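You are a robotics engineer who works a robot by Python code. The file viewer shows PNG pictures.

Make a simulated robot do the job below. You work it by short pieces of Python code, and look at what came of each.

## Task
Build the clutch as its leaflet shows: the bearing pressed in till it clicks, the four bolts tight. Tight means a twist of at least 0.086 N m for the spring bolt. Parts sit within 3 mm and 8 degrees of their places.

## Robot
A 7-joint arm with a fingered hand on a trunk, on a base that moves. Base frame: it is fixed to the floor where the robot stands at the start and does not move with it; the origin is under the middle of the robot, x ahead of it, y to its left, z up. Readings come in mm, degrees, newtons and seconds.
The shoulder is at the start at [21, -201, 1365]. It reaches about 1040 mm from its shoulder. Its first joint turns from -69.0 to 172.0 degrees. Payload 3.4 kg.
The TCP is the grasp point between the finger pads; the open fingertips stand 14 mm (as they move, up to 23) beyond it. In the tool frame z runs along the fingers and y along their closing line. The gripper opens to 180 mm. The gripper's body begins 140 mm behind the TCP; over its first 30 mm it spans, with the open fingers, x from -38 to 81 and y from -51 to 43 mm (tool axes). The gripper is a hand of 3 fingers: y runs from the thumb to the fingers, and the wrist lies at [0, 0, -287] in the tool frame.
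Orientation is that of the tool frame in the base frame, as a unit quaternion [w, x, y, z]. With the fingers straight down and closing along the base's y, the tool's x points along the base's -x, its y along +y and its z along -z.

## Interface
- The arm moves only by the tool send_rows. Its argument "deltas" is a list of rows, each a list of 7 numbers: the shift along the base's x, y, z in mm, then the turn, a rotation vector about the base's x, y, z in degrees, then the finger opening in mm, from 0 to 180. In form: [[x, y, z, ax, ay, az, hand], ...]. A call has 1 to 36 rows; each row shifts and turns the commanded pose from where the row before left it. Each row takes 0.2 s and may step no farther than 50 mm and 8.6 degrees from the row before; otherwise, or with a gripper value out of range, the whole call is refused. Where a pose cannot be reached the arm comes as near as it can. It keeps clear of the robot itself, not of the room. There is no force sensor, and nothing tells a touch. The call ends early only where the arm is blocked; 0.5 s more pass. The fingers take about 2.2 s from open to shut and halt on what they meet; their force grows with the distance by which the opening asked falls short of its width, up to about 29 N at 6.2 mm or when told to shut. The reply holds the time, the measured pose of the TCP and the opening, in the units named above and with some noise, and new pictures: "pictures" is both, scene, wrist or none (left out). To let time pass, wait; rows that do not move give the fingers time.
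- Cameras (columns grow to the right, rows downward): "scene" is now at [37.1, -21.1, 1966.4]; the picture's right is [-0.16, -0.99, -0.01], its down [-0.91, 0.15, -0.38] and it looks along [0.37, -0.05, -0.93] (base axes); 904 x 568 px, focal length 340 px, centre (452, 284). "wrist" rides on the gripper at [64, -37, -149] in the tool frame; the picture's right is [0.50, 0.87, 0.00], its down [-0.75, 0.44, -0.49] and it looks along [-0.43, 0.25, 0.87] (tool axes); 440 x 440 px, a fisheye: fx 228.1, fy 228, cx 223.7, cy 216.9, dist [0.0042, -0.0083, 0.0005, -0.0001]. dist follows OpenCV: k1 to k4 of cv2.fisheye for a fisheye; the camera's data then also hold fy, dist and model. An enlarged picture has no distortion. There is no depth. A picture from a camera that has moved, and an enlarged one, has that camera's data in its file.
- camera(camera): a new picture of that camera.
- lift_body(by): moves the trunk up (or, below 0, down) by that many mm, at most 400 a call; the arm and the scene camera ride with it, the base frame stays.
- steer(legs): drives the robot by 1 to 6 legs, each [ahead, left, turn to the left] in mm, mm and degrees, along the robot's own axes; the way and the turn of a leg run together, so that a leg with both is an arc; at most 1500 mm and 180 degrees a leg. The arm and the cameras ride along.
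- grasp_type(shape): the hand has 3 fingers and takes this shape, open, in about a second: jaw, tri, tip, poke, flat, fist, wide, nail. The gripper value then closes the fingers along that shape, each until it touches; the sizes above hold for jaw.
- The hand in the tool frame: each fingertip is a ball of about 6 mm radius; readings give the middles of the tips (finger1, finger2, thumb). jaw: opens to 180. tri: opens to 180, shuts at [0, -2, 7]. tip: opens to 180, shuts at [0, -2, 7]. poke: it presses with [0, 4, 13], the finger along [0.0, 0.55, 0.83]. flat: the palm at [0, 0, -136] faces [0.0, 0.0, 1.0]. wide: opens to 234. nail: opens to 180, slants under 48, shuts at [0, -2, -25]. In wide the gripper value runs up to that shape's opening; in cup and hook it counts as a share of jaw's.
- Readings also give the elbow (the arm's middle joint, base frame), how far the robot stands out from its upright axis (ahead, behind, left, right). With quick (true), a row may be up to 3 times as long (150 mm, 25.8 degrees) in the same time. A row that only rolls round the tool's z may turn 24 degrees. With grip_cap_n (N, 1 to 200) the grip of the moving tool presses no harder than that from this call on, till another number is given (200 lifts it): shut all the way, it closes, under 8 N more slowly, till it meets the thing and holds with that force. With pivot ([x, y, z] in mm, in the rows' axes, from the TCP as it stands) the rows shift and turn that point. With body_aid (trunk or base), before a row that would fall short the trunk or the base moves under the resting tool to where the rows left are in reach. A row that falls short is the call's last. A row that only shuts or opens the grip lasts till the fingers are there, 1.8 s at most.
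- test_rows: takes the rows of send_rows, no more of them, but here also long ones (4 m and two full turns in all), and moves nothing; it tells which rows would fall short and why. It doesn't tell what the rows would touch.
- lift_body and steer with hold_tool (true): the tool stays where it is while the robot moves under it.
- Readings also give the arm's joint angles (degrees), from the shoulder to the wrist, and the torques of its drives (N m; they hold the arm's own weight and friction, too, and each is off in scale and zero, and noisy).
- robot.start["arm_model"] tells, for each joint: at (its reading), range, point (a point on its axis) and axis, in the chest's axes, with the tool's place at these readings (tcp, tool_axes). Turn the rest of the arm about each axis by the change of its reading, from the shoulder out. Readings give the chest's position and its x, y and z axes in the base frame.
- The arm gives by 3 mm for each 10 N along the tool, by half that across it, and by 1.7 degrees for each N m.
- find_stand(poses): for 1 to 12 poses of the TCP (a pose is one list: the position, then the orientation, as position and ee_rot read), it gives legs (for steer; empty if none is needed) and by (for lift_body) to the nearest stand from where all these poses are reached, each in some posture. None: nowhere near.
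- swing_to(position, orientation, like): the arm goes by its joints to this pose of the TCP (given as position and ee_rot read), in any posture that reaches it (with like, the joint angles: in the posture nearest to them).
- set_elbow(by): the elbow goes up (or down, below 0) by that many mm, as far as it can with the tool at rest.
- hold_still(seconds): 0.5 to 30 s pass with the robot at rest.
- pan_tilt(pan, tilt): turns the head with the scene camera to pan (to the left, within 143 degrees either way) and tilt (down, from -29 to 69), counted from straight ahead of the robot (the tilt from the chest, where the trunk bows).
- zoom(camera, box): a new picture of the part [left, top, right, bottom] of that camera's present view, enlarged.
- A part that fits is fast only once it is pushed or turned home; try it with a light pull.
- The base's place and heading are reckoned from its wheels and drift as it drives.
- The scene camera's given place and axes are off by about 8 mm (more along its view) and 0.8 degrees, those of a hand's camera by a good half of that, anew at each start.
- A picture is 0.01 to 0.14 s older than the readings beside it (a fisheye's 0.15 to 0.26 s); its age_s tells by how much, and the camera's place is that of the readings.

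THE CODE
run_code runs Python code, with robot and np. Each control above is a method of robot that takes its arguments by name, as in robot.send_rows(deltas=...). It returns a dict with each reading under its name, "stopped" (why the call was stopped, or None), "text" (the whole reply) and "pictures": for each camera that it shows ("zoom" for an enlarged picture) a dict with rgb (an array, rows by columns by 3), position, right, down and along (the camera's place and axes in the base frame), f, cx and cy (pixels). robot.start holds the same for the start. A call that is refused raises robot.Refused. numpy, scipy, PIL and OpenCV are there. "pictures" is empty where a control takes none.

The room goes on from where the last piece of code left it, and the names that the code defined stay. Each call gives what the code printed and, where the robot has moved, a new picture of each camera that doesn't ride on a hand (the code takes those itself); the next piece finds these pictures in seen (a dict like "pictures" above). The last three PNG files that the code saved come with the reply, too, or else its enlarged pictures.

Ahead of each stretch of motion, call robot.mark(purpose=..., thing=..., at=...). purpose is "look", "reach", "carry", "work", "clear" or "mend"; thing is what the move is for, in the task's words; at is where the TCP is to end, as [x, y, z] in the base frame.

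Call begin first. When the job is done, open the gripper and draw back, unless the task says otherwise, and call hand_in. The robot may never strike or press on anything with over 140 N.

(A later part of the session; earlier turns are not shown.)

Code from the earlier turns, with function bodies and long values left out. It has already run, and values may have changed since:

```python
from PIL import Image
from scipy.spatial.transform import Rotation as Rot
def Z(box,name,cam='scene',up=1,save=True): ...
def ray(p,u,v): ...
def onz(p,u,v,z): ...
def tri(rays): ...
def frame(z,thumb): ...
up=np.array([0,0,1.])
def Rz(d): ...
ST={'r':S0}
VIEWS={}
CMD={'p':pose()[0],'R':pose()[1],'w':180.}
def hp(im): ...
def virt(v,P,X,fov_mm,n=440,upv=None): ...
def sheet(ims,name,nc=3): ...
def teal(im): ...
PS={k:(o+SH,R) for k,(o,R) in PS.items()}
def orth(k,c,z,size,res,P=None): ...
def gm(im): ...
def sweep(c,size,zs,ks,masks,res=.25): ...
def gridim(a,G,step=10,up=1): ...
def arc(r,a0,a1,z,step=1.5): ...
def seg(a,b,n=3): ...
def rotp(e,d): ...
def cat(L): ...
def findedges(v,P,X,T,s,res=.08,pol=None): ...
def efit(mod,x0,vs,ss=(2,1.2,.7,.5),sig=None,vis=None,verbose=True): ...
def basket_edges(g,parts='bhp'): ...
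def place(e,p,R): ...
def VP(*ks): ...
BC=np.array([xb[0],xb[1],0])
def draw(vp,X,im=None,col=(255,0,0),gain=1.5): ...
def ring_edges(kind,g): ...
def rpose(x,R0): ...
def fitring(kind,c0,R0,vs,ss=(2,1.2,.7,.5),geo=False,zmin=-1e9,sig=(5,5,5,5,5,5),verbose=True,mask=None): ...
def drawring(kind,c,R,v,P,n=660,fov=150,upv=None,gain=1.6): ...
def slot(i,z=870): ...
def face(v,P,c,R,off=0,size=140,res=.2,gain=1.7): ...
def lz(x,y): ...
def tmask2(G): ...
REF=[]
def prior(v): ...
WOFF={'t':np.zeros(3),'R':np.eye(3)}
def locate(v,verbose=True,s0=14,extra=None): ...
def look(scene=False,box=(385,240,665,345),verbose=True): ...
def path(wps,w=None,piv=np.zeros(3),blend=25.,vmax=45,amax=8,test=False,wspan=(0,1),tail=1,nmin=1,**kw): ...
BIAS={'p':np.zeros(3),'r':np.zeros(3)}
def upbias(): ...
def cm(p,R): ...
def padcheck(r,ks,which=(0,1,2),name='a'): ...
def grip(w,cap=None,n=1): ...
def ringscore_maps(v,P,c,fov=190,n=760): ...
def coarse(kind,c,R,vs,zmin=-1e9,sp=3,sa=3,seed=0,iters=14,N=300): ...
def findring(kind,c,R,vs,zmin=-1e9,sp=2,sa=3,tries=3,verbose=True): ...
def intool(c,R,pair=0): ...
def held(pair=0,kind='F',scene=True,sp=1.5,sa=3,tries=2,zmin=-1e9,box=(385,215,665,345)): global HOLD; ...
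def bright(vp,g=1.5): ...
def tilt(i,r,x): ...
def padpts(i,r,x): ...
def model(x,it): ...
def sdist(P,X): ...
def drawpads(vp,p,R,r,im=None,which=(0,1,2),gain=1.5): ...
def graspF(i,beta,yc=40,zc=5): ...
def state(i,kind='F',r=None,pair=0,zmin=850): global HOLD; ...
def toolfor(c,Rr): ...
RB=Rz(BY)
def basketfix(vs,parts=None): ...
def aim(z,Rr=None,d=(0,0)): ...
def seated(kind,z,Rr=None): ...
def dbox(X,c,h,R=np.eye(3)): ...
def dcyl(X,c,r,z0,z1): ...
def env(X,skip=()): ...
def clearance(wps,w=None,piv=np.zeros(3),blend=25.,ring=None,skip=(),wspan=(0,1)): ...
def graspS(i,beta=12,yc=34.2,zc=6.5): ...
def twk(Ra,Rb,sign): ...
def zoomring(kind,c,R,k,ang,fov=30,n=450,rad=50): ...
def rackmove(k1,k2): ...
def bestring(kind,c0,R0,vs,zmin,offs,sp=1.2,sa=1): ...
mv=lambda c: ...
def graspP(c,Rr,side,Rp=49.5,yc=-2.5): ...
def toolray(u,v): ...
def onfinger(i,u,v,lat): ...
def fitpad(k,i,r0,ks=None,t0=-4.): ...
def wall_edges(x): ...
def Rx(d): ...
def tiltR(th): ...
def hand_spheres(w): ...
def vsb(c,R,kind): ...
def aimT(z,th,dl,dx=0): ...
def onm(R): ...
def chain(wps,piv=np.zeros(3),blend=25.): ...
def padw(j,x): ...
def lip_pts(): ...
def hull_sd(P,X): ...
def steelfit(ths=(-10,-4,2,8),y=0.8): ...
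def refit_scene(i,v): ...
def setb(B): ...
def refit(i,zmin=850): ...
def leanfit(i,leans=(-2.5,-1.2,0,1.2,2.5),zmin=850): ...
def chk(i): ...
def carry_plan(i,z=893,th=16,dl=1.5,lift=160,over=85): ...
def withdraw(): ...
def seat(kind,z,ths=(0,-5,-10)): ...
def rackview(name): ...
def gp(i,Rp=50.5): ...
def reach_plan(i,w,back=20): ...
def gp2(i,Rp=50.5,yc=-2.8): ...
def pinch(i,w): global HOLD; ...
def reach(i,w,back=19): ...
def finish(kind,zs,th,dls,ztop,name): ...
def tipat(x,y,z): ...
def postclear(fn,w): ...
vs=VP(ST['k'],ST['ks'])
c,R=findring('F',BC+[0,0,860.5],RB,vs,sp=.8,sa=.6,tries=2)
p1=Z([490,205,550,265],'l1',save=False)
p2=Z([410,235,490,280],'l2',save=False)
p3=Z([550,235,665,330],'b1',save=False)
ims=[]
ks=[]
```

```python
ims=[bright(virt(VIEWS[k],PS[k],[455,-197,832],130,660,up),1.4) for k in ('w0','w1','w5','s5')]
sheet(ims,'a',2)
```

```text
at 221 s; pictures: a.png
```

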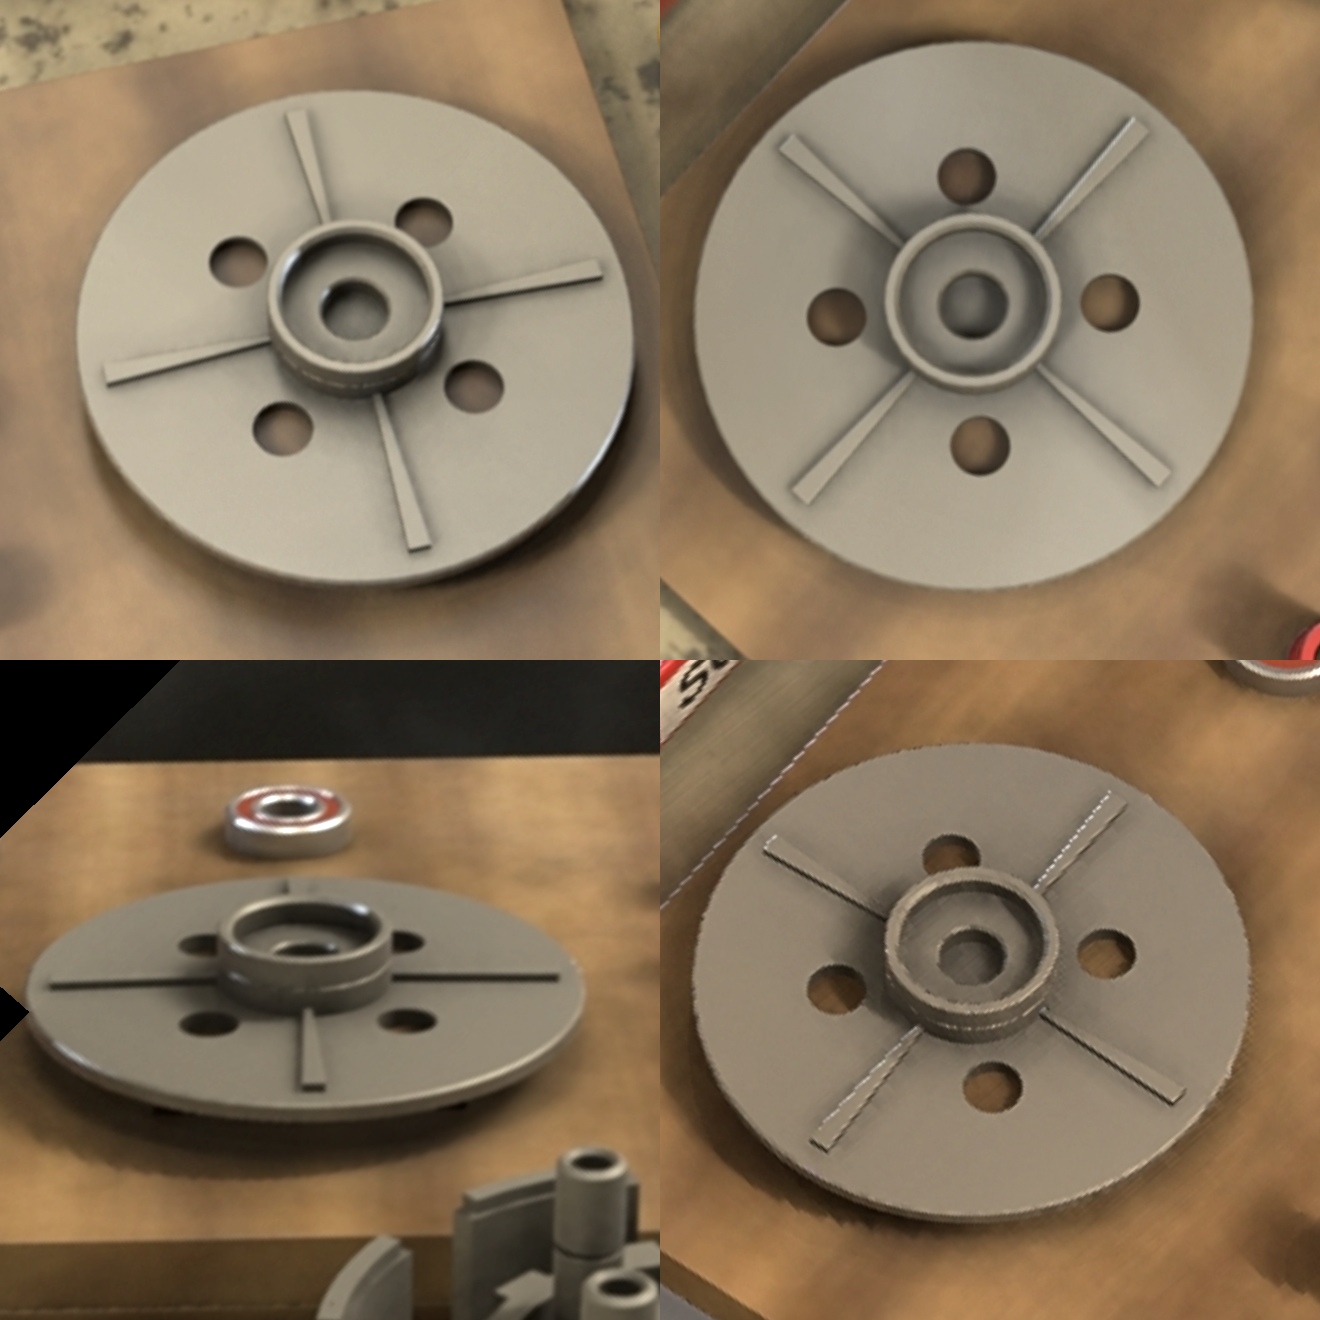

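```python
KS=('w0','w1','w5','s5');VPS={k:virt(VIEWS[k],PS[k],[455,-197,832],130,660,up) for k in KS}
def T_(*pts):
    X,e=tri([ray(VPS[k],u,v) for k,u,v in pts]);return X,np.round(e,2)
# holes (centres of the top edge)
H={'w0':[(238,261),(424,222),(474,386),(283,428)],'w1':[(307,177),(449,303),(320,446),(176,317)],'s5':[(291,197),(447,294),(332,427),(176,329)],'w5':[(209,363),(407,361)]}
for k in H: print(k,[np.round(onz(VPS[k],*h,830),1) for h in H[k]])
print('boss',T_(('w0',355,297),('w1',313,300),('w5',305,269),('s5',312,278)))
print('floor',T_(('w0',355,309),('w1',313,304),('s5',312,295)))
```

```text
w0 [array([ 440.7, -176.8,  830. ]), array([ 479.3, -176.2,  830. ]), array([ 480.1, -214.4,  830. ]), array([ 441.7, -215.1,  830. ])]
w1 [array([ 479.7, -216.7,  830. ]), array([ 441.6, -217.4,  830. ]), array([ 440.7, -179.1,  830. ]), array([ 479.1, -178.2,  830. ])]
s5 [array([ 480.9, -218.1,  830. ]), array([ 442.3, -218.7,  830. ]), array([ 441.7, -180.5,  830. ]), array([ 479.9, -179.7,  830. ])]
w5 [array([ 478.6, -186. ,  830. ]), array([ 440.1, -186.2,  830. ])]
boss (array([ 459.85, -197.69,  844.82]), array([0.08, 0.27, 0.12, 0.31]))
floor (array([ 459.88, -197.55,  839.42]), array([0.09, 0.03, 0.12]))
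at 221 s; pictures: none, as the robot has not moved
```

```python
def pp_edges(g):
    ro,rh,rp,rb,hb,ri=g;L=[arc(ro,0,357,0,4)]
    for k in range(4):
        e=arc(rh,0,345,0,15);L.append(rotp((e[0]+[rp,0,0],e[1]),45+90*k))
        for s in(-1,1): L.append(rotp(seg((22,s*22*np.tan(np.radians(2.45)),1),(49,s*49*np.tan(np.radians(2.45)),1),6),90*k))
    L+= [arc(rb,0,352,hb-.4,8),arc(ri,0,352,hb-.4,8)]
    return cat(L)
vsP=VP('w0','w1','w2','s5','s0')
x=efit(lambda x:place(pp_edges(x[4:]),x[:3],Rz(x[3])),[460,-197.4,833.3,1.1,54.6,5.8,26.92,16.6,11.5,13.6],vsP,(1.2,.8,.5,.4),[3,3,3,2,1,1,1,1,1,1])
PPC=x[:3].copy();PPY=x[3];PPG=x[4:].copy()
X=place(pp_edges(PPG),PPC,Rz(PPY))[0]
ims=[draw(virt(VIEWS[k],PS[k],[460,-197,835],125,660,up),X,gain=1.3) for k in ('w0','w1','w5','s5')]
sheet(ims,'a',2)
# board height by photo-consistency
def photo(ks,c,size,zs,res=.4):
    out=[]
    for z in zs:
        A=[hp(orth(k,c,z,size,res)[0]) for k in ks];A=[(a-a.mean())/a.std() for a in A];out.append(np.mean([(A[i]*A[j]).mean() for i in range(len(A)) for j in range(i)]))
    return zs[int(np.argmax(out))],max(out)
print(photo(('w0','s0','s5'),(315,-235),40,np.arange(812,826,.25)),photo(('w0','s0','s5'),(360,-322),36,np.arange(812,826,.25)))
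```

```text
fit [ 459.97 -197.53  833.03    1.28   54.84    5.71   26.9    16.93   11.75   14.17] [(307, 0.12), (315, 0.07), (311, 0.11), (302, 0.12), (310, 0.12)] of 317
(np.float64(819.0), np.float32(0.9309683)) (np.float64(819.0), np.float32(0.81234246))
at 221 s; pictures: a.png
```

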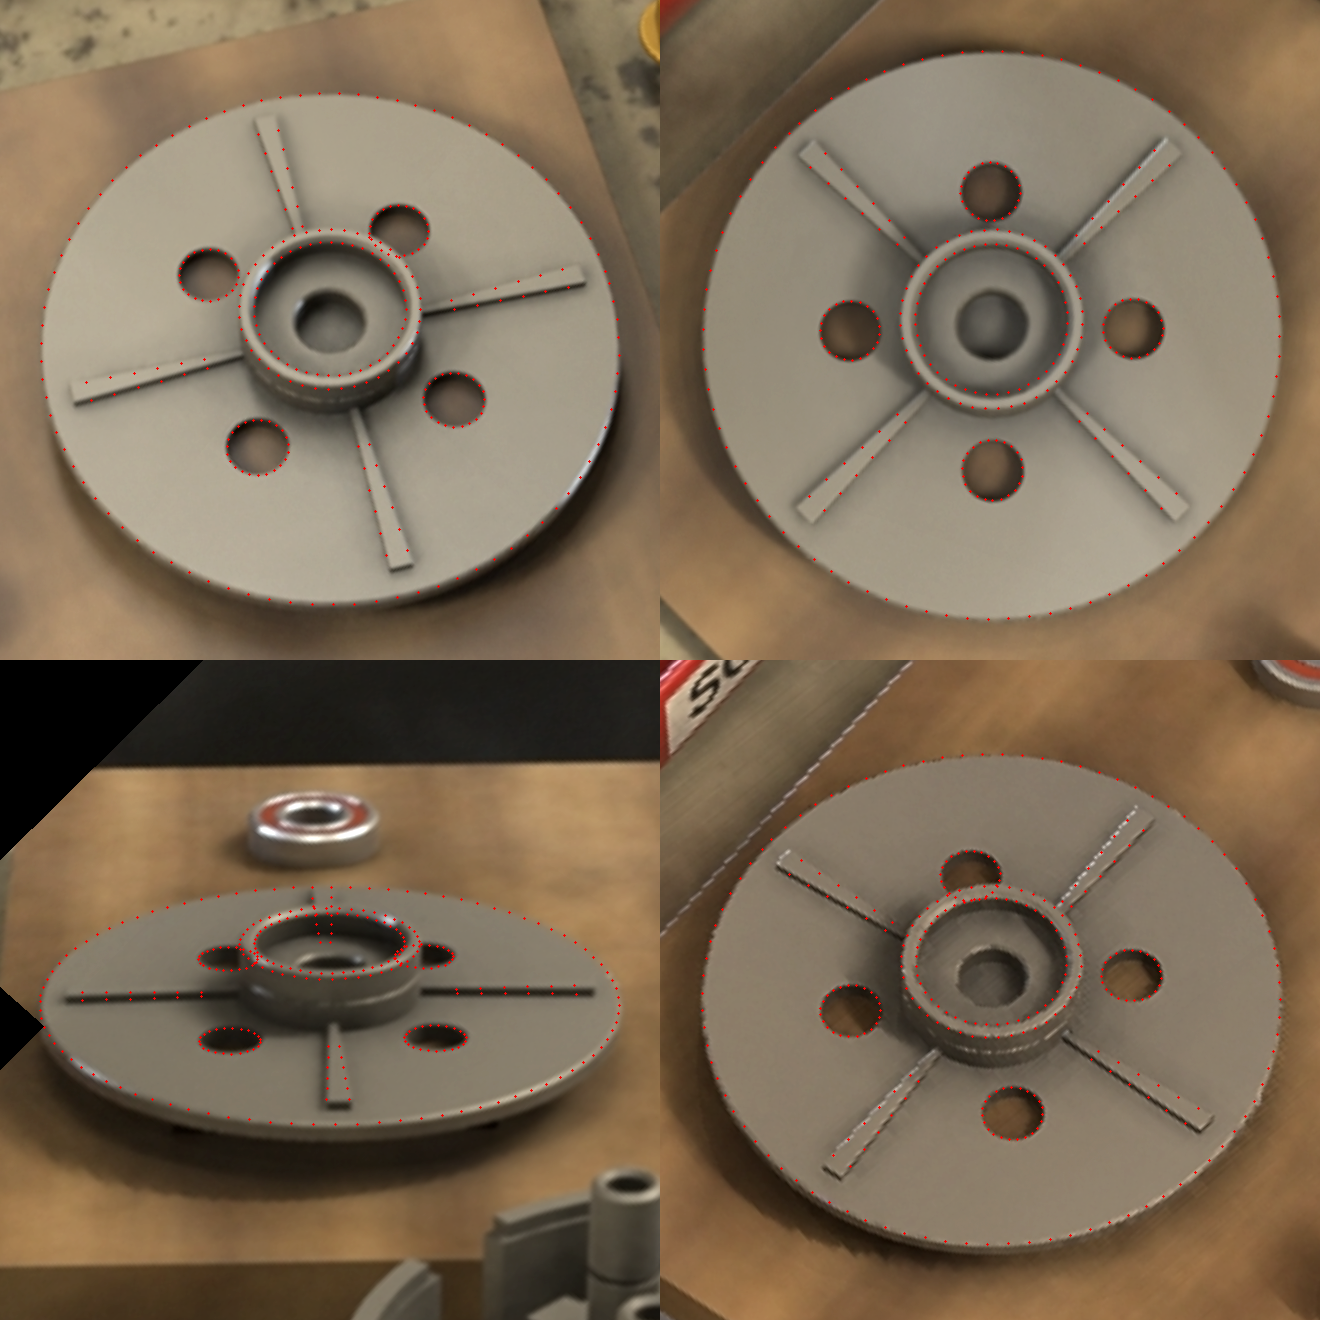

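```python
ims=[]
for X,f in (([462,-308,823],60),([524,-374,812],60),([362,-235,832],60)):
    ims+=[bright(virt(VIEWS[k],PS[k],X,f,330,up),1.5) for k in ('w0','w1','w5','s5')]
for X,ks in (([348,150,812],('w56','w83','s48','s0')),([505,-17,812],('w0','w107','s48','s0')),([557,-128,812],('w0','w1','s48','s0')),([350,-65,818],('w0','w47','s47','s0'))):
    ims+=[bright(virt(VIEWS[k],PS[k],X,50,330,up),1.5) for k in ks]
sheet(ims[:12],'a',4);sheet(ims[12:],'b',4)
def quat(R): q=Rot.from_matrix(R).as_quat();return [q[3],*q[:3]]
GV=frame([0,0,-1],RB[:,1])
for p in ([524,-374,825],[462,-308,832],[362,-275,840],[557,-128,822],[348,150,822]):
    print(p,robot.find_stand(poses=[[*p,*quat(GV)]])['text'][:200].replace('\n',' | '))
```

```text
[524, -374, 825] legs: [[0.0, -75.0, 0.0]] | by: -100.0
[462, -308, 832] legs: [] | by: 0.0
[362, -275, 840] legs: [] | by: 0.0
[557, -128, 822] legs: [] | by: 0.0
[348, 150, 822] legs: [] | by: 0.0
at 221 s; pictures: scene, a.png, b.png
```

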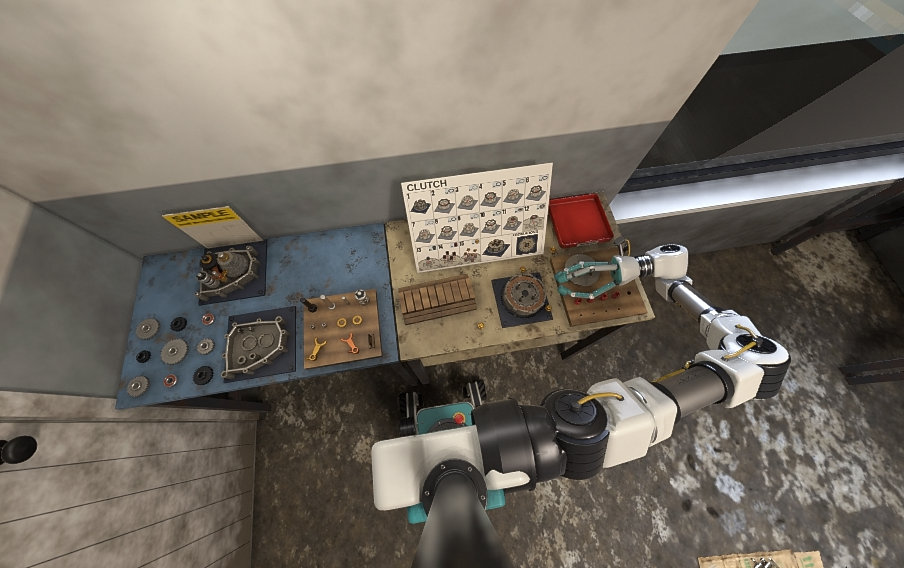

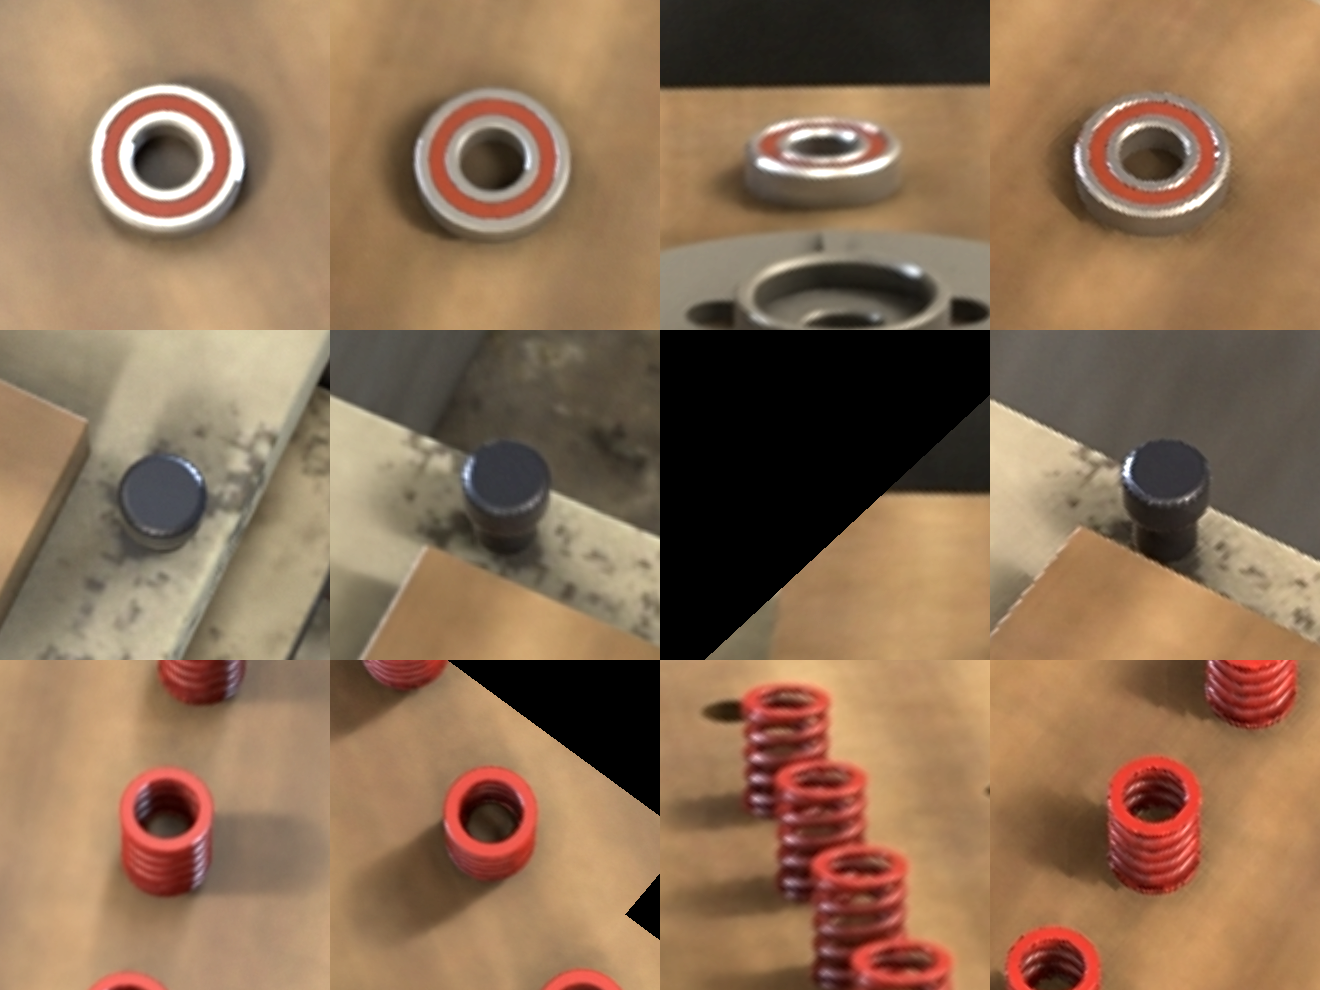

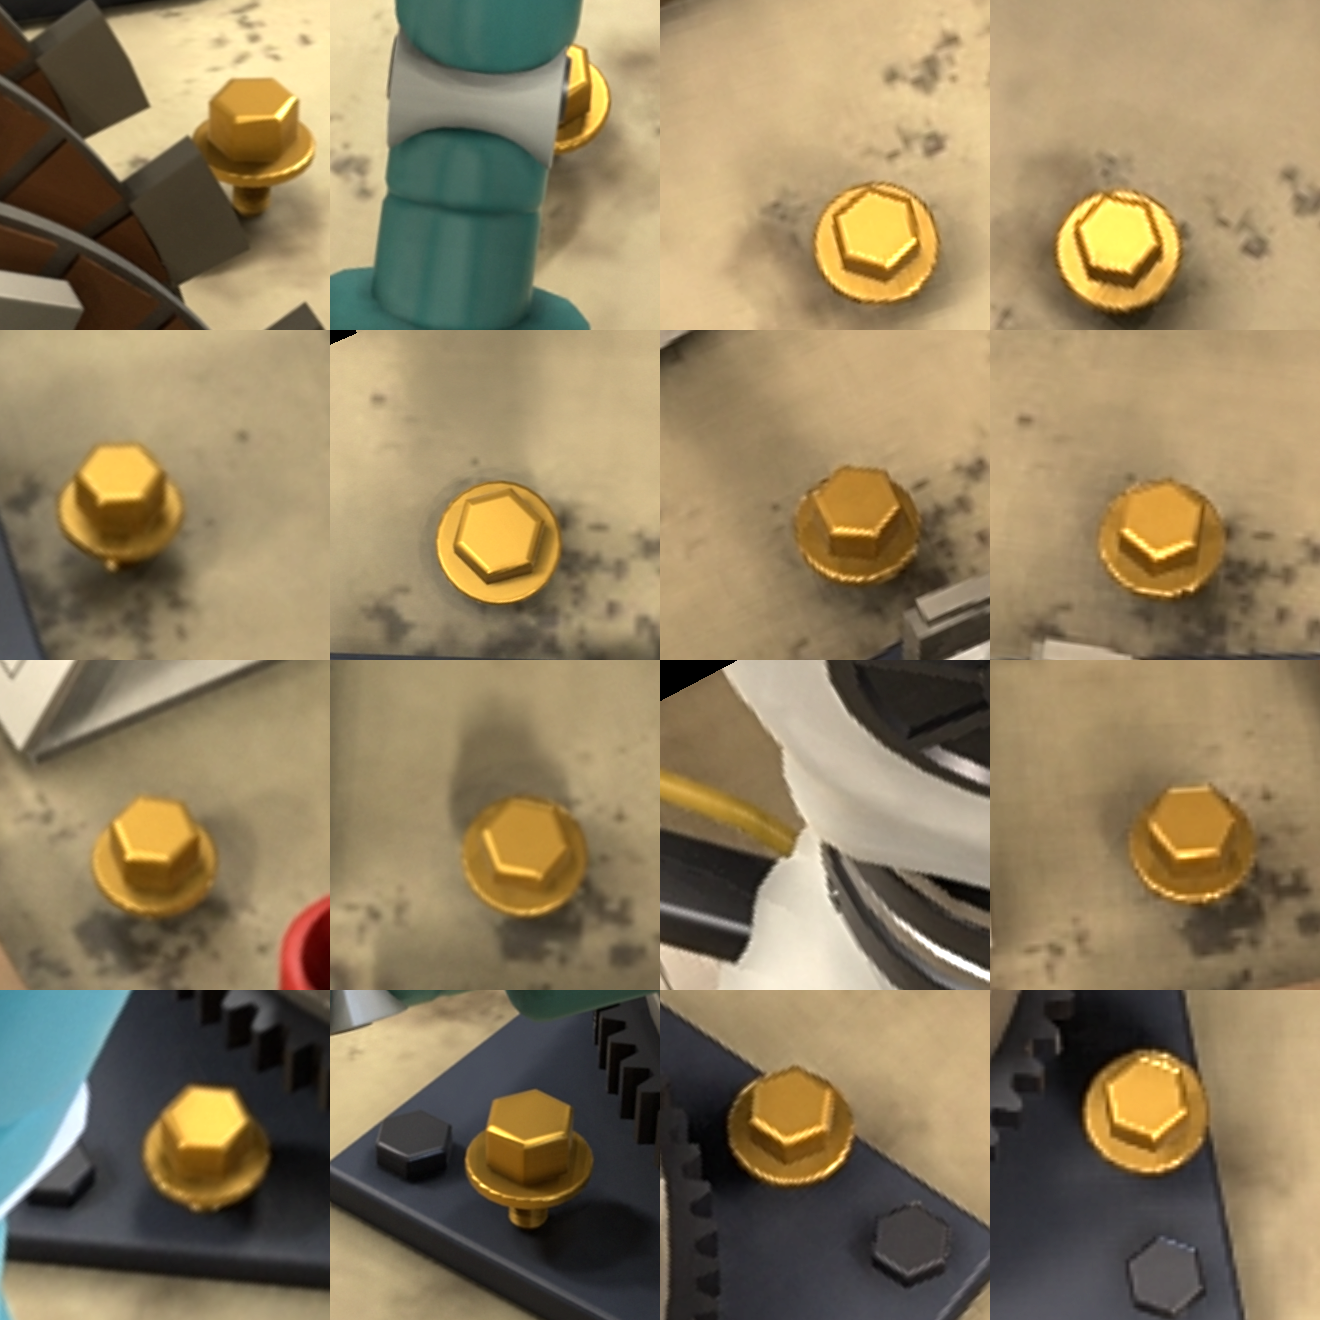

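```python
for dy in (60,80,100,130):
    P_=[[524,-374+dy,825,*quat(GV)],[524,-374+dy,900,*quat(GV)],[341,148+dy,822,*quat(GV)],[400,7+dy,905,*quat(GV)]]
    print(dy,robot.find_stand(poses=P_)['text'].replace('\n',' | '))
print(WOFF)
```

```text
60 legs: [[0.0, -75.0, 0.0]] | by: 0.0
80 legs: [] | by: -100.0
100 legs: [] | by: -100.0
130 legs: [] | by: 0.0
{'t': array([0., 0., 0.]), 'R': array([[1., 0., 0.],
       [0., 1., 0.],
       [0., 0., 1.]])}
at 221 s; pictures: scene
```

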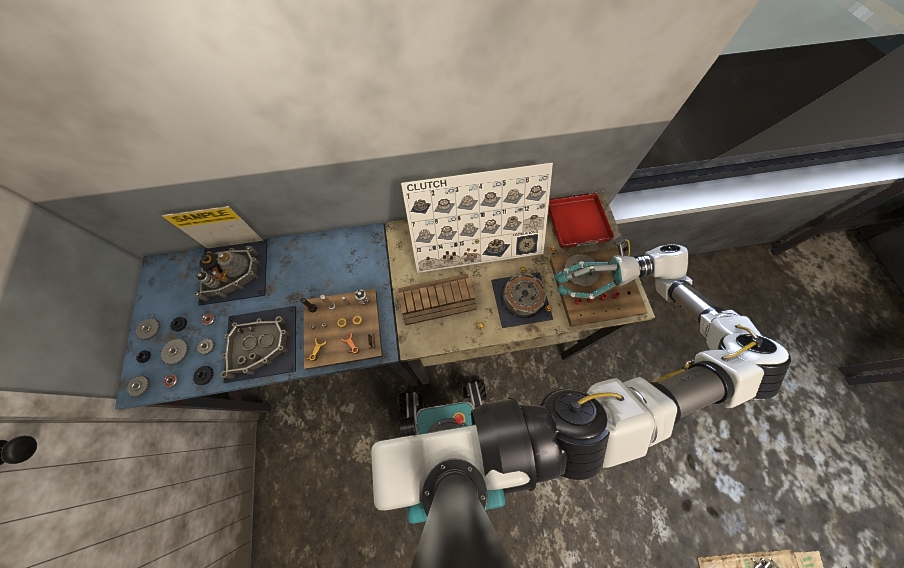

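```python
def circ(spec): return cat([arc(r,0,352,z,8) for r,z in spec])
x=efit(lambda x:place(circ([(x[3],0),(x[4],0)]),x[:3],np.eye(3)),[462.3,-307.8,826,11.6,8.3],VP('w0','w1','w2','s5','s0'),(1.2,.8,.5,.4),[3,3,3,1,1]);BRG=x.copy()
x=efit(lambda x:place(circ([(x[3],0)]),x[:3],np.eye(3)),[524,-373,819,7.3],VP('w0','w1','w2','s5','s0'),(1.5,1,.6,.4),[3,3,3,1]);PSH=x.copy()
SPR=[]
for j in range(4):
    vp0=virt(VIEWS['w0'],PS['w0'],[362,-235,832],60,330,up);vp1=virt(VIEWS['s5'],PS['s5'],[362,-235,832],60,330,up)
    X0,_=tri([ray(vp0,167,149),ray(vp1,165,136)]);X0=X0+RB@[0,40*(2-j),0]
    x=efit(lambda x:place(circ([(x[3],0),(x[4],0)]),x[:3],np.eye(3)),[*X0,8.2,5.8],VP('w0','w1','s5','s0','s1'),(1.,.6,.4),[3,3,3,1,1]);SPR.append(x.copy())
ims=[]
for X,Y in ((BRG[:3],circ([(BRG[3],0),(BRG[4],0),(14,-.5),(14,-7),(6,-.4)])[0]),(PSH[:3],circ([(PSH[3],0),(8,-.8),(8,-8),(5.5,799.6-PSH[2])])[0]),(SPR[2][:3],circ([(SPR[2][3],0),(SPR[2][4],0),(8.2,819-SPR[2][2])])[0])):
    ims+=[draw(virt(VIEWS[k],PS[k],X-[0,0,5],45,330,up),Y+X) for k in ('w0','w1','w5','s5')]
sheet(ims,'a',4)
```

```text
fit [ 462.3  -307.58  827.04   11.56    8.54] [(88, 0.08), (88, 0.06), (88, 0.08), (88, 0.12), (88, 0.12)] of 88
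fit [ 522.03 -374.38  819.49    7.52] [(42, 0.09), (40, 0.07), (43, 0.06), (43, 0.07), (41, 0.11)] of 44
fit [ 360.76 -155.64  840.77    8.39    5.71] [(86, 0.09), (88, 0.11), (88, 0.11), (88, 0.11), (87, 0.11)] of 88
fit [ 361.71 -195.69  840.73    8.37    5.73] [(85, 0.09), (88, 0.09), (88, 0.07), (88, 0.12), (87, 0.11)] of 88
fit [ 362.54 -235.7   840.89    8.37    5.73] [(88, 0.08), (88, 0.1), (88, 0.11), (88, 0.11), (88, 0.11)] of 88
fit [ 363.38 -275.71  840.93    8.37    5.72] [(88, 0.1), (33, 0.11), (87, 0.11), (88, 0.13), (88, 0.12)] of 88
at 221 s; pictures: a.png
```

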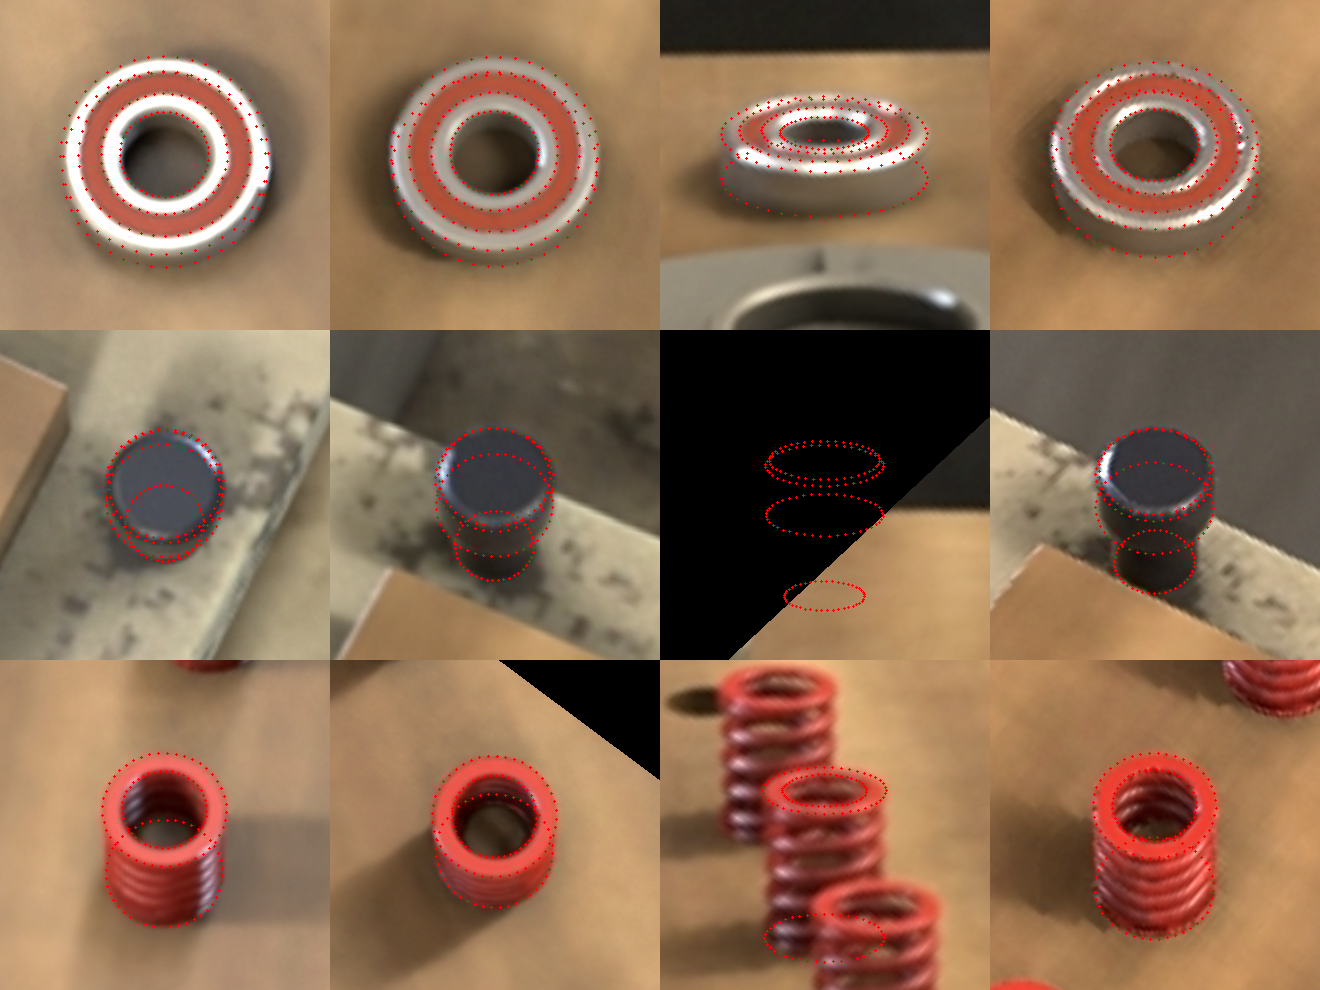

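```python
PPC=np.array(PPC);setb(dict(p=np.array([-3,2.5,2]),r=np.array([.3,0,.5])))
robot.mark(purpose='reach',thing='pressure plate',at=[float(PPC[0]),float(PPC[1]),849.])
wp=[cm(PPC+[-5,10,72],GV),cm(PPC+[0,0,40],GV)]
path(wp,46,blend=15,tail=3)
look(True,box=(480,235,670,335));upbias();print(BIAS)
EPP=pp_edges(PPG)
def fitpp(c,R,vs,ss=(1.2,.8,.5,.4),sig=(2,2,2,1,1,2)):
    x=efit(lambda x:place(EPP,*rpose(x,R)),[*c,0,0,0],vs,ss,sig);return rpose(x,R)
vs=VP(ST['k'],ST['ks']);c,R=fitpp(PPC,Rz(PPY),vs[:1]);print(c,ST['R'].T@(c-ST['p']))
sheet([draw(virt(*v,c,140,660,up),place(EPP,c,R)[0],gain=1.3) for v in vs],'a',2)
```

```text
t 223.7 pos [460.8, -196.2, 873.1] q [0.001, 1.0, 0.009, -0.001] w 46.5 stopped None
  joints [73.2, 82.8, -74.3, 92.5, -93.1, 85.9, -81.3] tq [12.09, 7.47, 10.42, 1.43, 0.77, -0.2, -0.01] tips [[25.6, 14.5, 6.9], [-25.4, 14.6, 7.0], [-0.5, -30.1, 7.3]]
  err [-2.17  3.83  2.07] [0.18 0.11 0.25]
locate wrist [20, 0] med 0.05 d [-0.11 -0.39 -1.5   0.1   0.14 -0.19]
w115 tool [ 460.4  -195.84  874.19] minus cmd [-2.57  4.19  3.15] [ 0.29 -0.04  0.46]
locate scene [84, 32] med 0.03 d [-0.23 -0.12  0.35 -0.01 -0.01 -0.01]
{'p': array([-2.57,  4.19,  3.15]), 'r': array([ 0.29, -0.04,  0.46])}
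fit [ 459.93 -197.4   834.38    0.37   -0.52   -0.05] [(264, 0.12)] of 317
[ 459.93 -197.4   834.38] [-0.54  1.55 39.8 ]
at 224 s; pictures: scene, a.png
```

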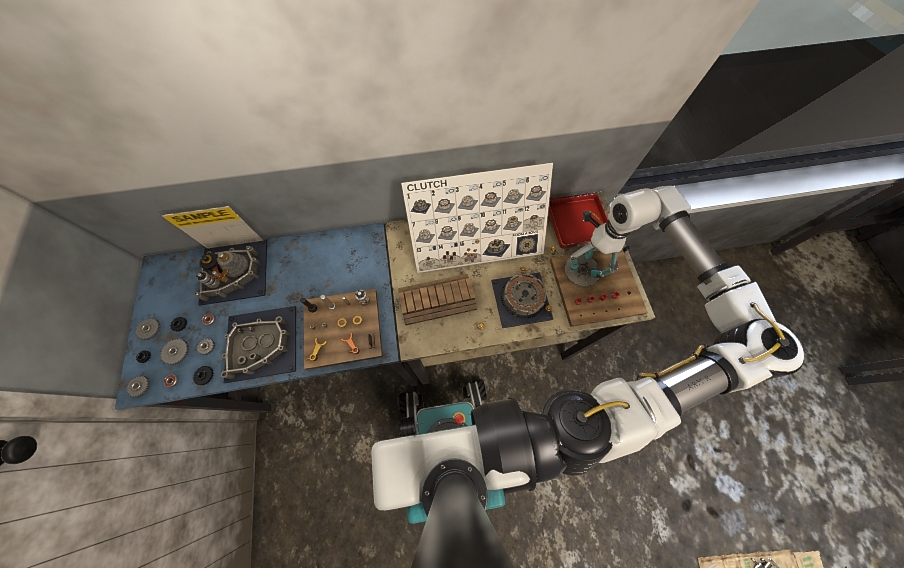

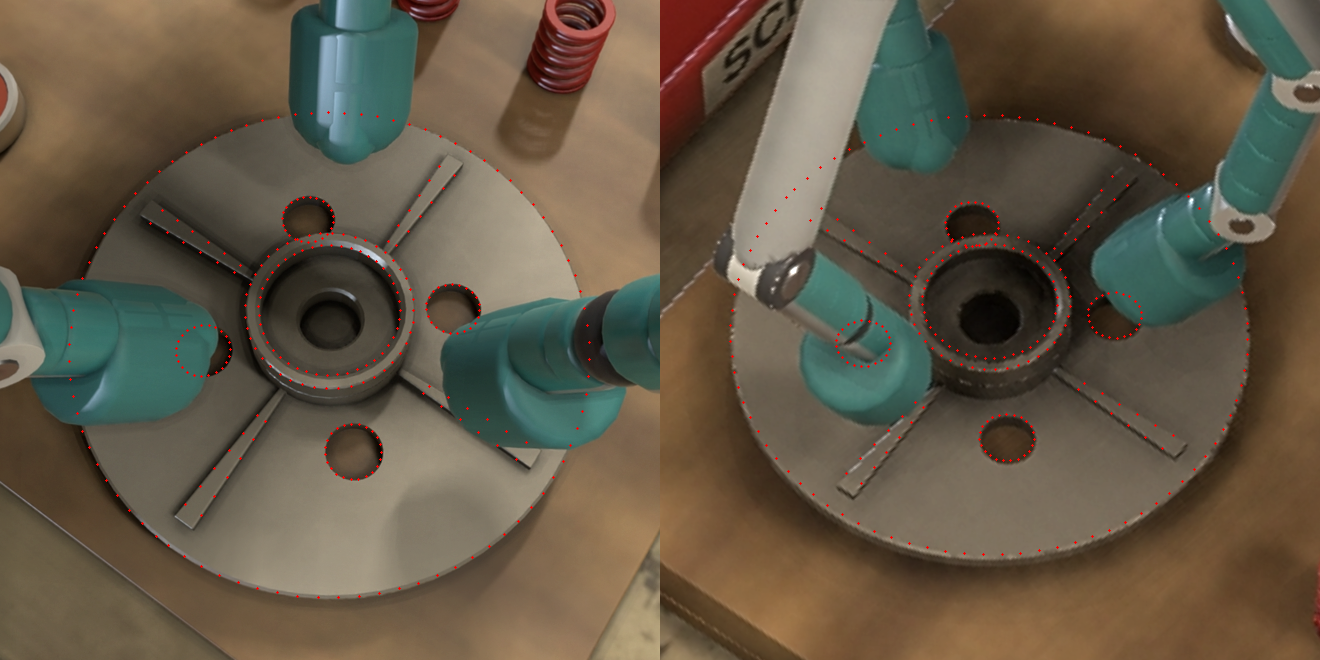

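```python
BIAS['p']=np.array([-2.7,3.7,2.0])
path([cm(PPC+[0,0,24],GV),cm(PPC+[0,0,14.7],GV)],46,vmax=12,blend=3,tail=1)
r=grip(0,22)
look(False)
vs=VP(ST['k']);c,R=fitpp(PPC+[0,0,1],Rz(PPY),vs,ss=(2,1.2,.8,.5,.4));HOLD=(ST['R'].T@(c-ST['p']),ST['R'].T@R);print(c,HOLD)
sheet([draw(virt(*v,c,140,660,up),place(EPP,c,R)[0],gain=1.5) for v in vs],'a',1)
```

```text
t 225.1 pos [460.1, -198.9, 848.9] q [0.001, 1.0, 0.009, -0.001] w 46.5 stopped None
  joints [70.9, 82.5, -75.3, 91.5, -93.5, 82.6, -81.8] tq [11.96, 7.57, 10.34, 0.86, 0.8, -0.18, 0.01] tips [[25.6, 14.5, 6.9], [-25.4, 14.6, 7.0], [-0.5, -30.1, 7.3]]
  err [-2.57  2.33  3.17] [0.17 0.07 0.21]
t 226.4 pos [460.3, -198.6, 848.6] q [0.001, 1.0, 0.009, -0.001] w 30.9 stopped None
  joints [70.9, 82.4, -75.3, 91.5, -93.6, 82.6, -81.8] tq [12.63, 7.82, 10.3, 0.92, 0.58, 0.0, -0.02] tips [[16.9, 9.4, 7.4], [-18.0, 12.4, 7.5], [0.1, -20.3, 5.5]]
  err [-2.37  2.63  2.87] [0.17 0.07 0.21]
locate wrist [20, 0] med 0.07 d [-0.25 -0.72 -2.33  0.15  0.18 -0.34]
w116 tool [ 461.06 -198.22  849.08] minus cmd [-1.61  3.01  3.34] [ 0.2  -0.1   0.59]
fit [ 460.27 -197.85  834.5     0.33   -0.45    0.24] [(224, 0.11)] of 317
[ 460.27 -197.85  834.5 ] (array([-0.79, -0.41, 14.57]), array([[ 1.  , -0.  , -0.01],
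       [-0.  , -1.  ,  0.01],
       [-0.01, -0.01, -1.  ]]))
at 226 s; pictures: scene, a.png
```

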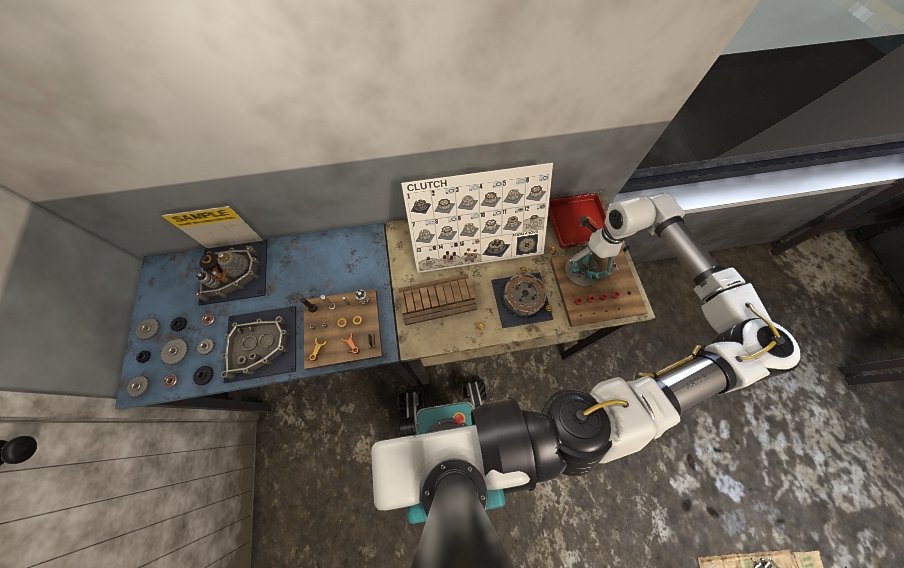

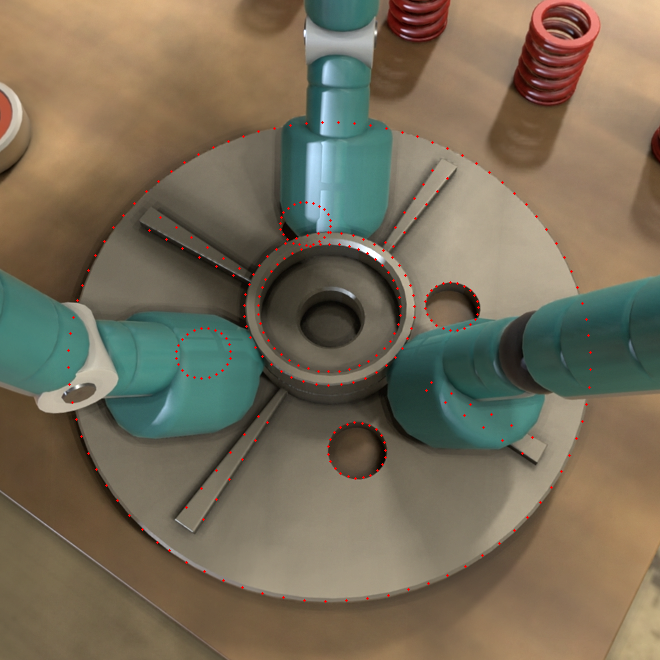

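```python
setb(dict(p=np.array([-2.8,2.5,2.2]),r=np.array([.3,0,.5])))
def aimP(z,d=(0,0)): return cm(*toolfor(BC+[d[0],d[1],z],RB))
robot.mark(purpose='carry',thing='pressure plate',at=[float(x) for x in aimP(886)[0]])
path([(CMD['p']+[0,0,85],None),aimP(922),aimP(899)],0,blend=25,vmax=35,tail=3)
look(True,box=(480,235,670,335));upbias();print(BIAS)
def heldpp():
    global HOLD
    vs=VP(ST['k'],ST['ks']);c,R=fitpp(ST['p']+ST['R']@HOLD[0],ST['R']@HOLD[1],vs,ss=(1.5,1,.7,.5,.4));HOLD=(ST['R'].T@(c-ST['p']),ST['R'].T@R);print(HOLD[0]);vsb(c,R,'F')
    sheet([draw(virt(*v,c,140,660,up),place(EPP,c,R)[0],gain=1.4) for v in vs],'a',2);return c,R
c,R=heldpp()
bright(virt(*VP(ST['ks'])[0],PPC,150,500,up),1.3).save('b.png')
```

```text
t 229.3 pos [398.8, 4.4, 913.5] q [0.002, 1.0, 0.008, -0.004] w 31.3 stopped None
  joints [78.9, 73.5, -74.9, 119.3, -93.1, 93.9, -45.5] tq [13.68, 3.25, 10.16, 0.89, 0.95, -0.16, -0.07] tips [[15.0, 11.0, 5.2], [-18.6, 10.6, 5.9], [0.8, -18.5, 5.7]]
  err [-5.22  0.51  2.13] [0.49 0.06 0.25]
locate wrist [43, 6] med 0.03 d [-1.61  0.12  0.31  0.02  0.18 -0.38]
w117 tool [398.35   6.1  913.78] minus cmd [-5.67  2.21  2.41] [0.4  0.03 0.64]
locate scene [52, 22] med 0.03 d [ 0.14 -0.33  0.27 -0.03 -0.03 -0.01]
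{'p': array([-5.67,  2.21,  2.41]), 'r': array([0.4 , 0.03, 0.64])}
fit [396.66   5.38 900.11   1.3   -1.34  -2.12] [(206, 0.09), (212, 0.16)] of 317
[-1.6   0.61 13.68]
vs basket [ -3.69  -1.22 900.11] yaw -1.99 tilt x,y [ 1.38 -1.33]
at 229 s; pictures: scene, a.png, b.png
```

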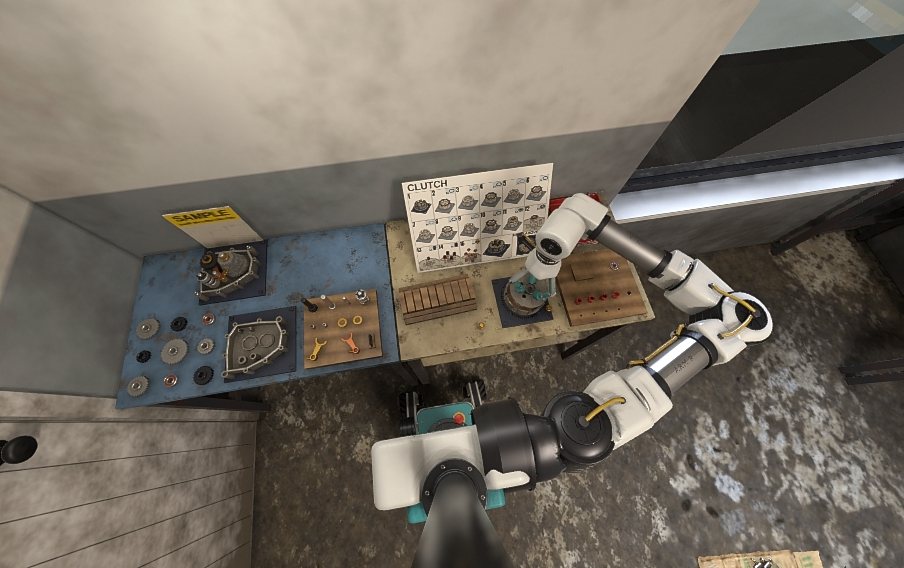

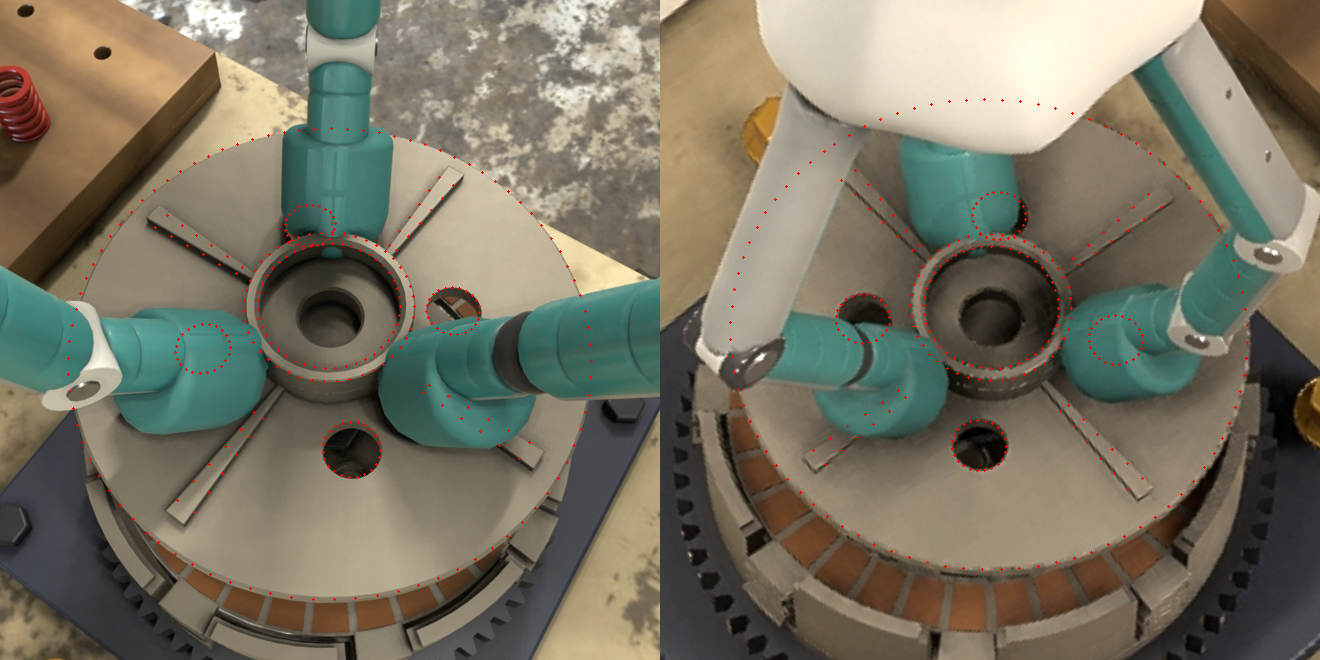

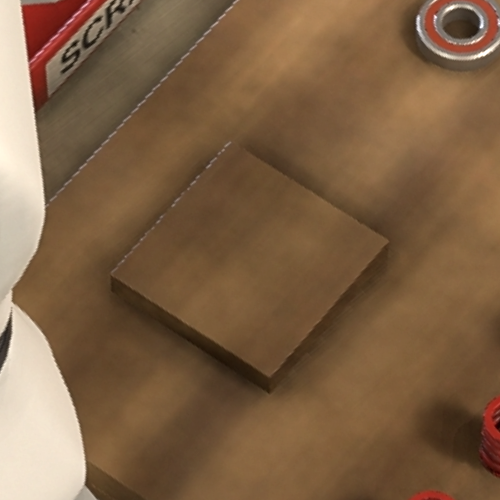

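```python
BIAS['p']=np.array([-4.8,2.5,2.3])
path([aimP(893)],0,vmax=4,tail=3)
look(True,box=(480,235,670,335));upbias();print(BIAS)
c,R=heldpp()
```

```text
t 230.6 pos [405.0, 7.2, 906.6] q [0.018, 0.999, 0.024, -0.015] w 31.1 stopped None
  joints [78.9, 70.9, -75.6, 117.8, -94.3, 95.6, -46.3] tq [15.4, 3.46, 10.03, 1.4, 0.89, -0.1, -0.04] tips [[16.9, 10.5, 5.9], [-17.9, 11.9, 7.1], [0.8, -18.5, 5.7]]
  err [-2.08  1.9   2.3 ] [0.08 0.03 0.1 ]
locate wrist [41, 7] med 0.03 d [-2.12 -1.45 -0.29 -0.01  0.22 -0.33]
w118 tool [403.19   8.41 906.51] minus cmd [-3.89  3.11  2.2 ] [0.21 0.04 0.48]
locate scene [53, 20] med 0.03 d [ 0.25 -0.33  0.23 -0.02 -0.03 -0.01]
{'p': array([-3.89,  3.11,  2.2 ]), 'r': array([0.21, 0.04, 0.48])}
fit [401.     6.94 892.44   0.06   0.29   0.43] [(215, 0.13), (218, 0.19)] of 317
[-1.82  0.89 14.17]
vs basket [  0.69   0.24 892.44] yaw 0.27 tilt x,y [-0.14  0.3 ]
at 231 s; pictures: scene, a.png
```

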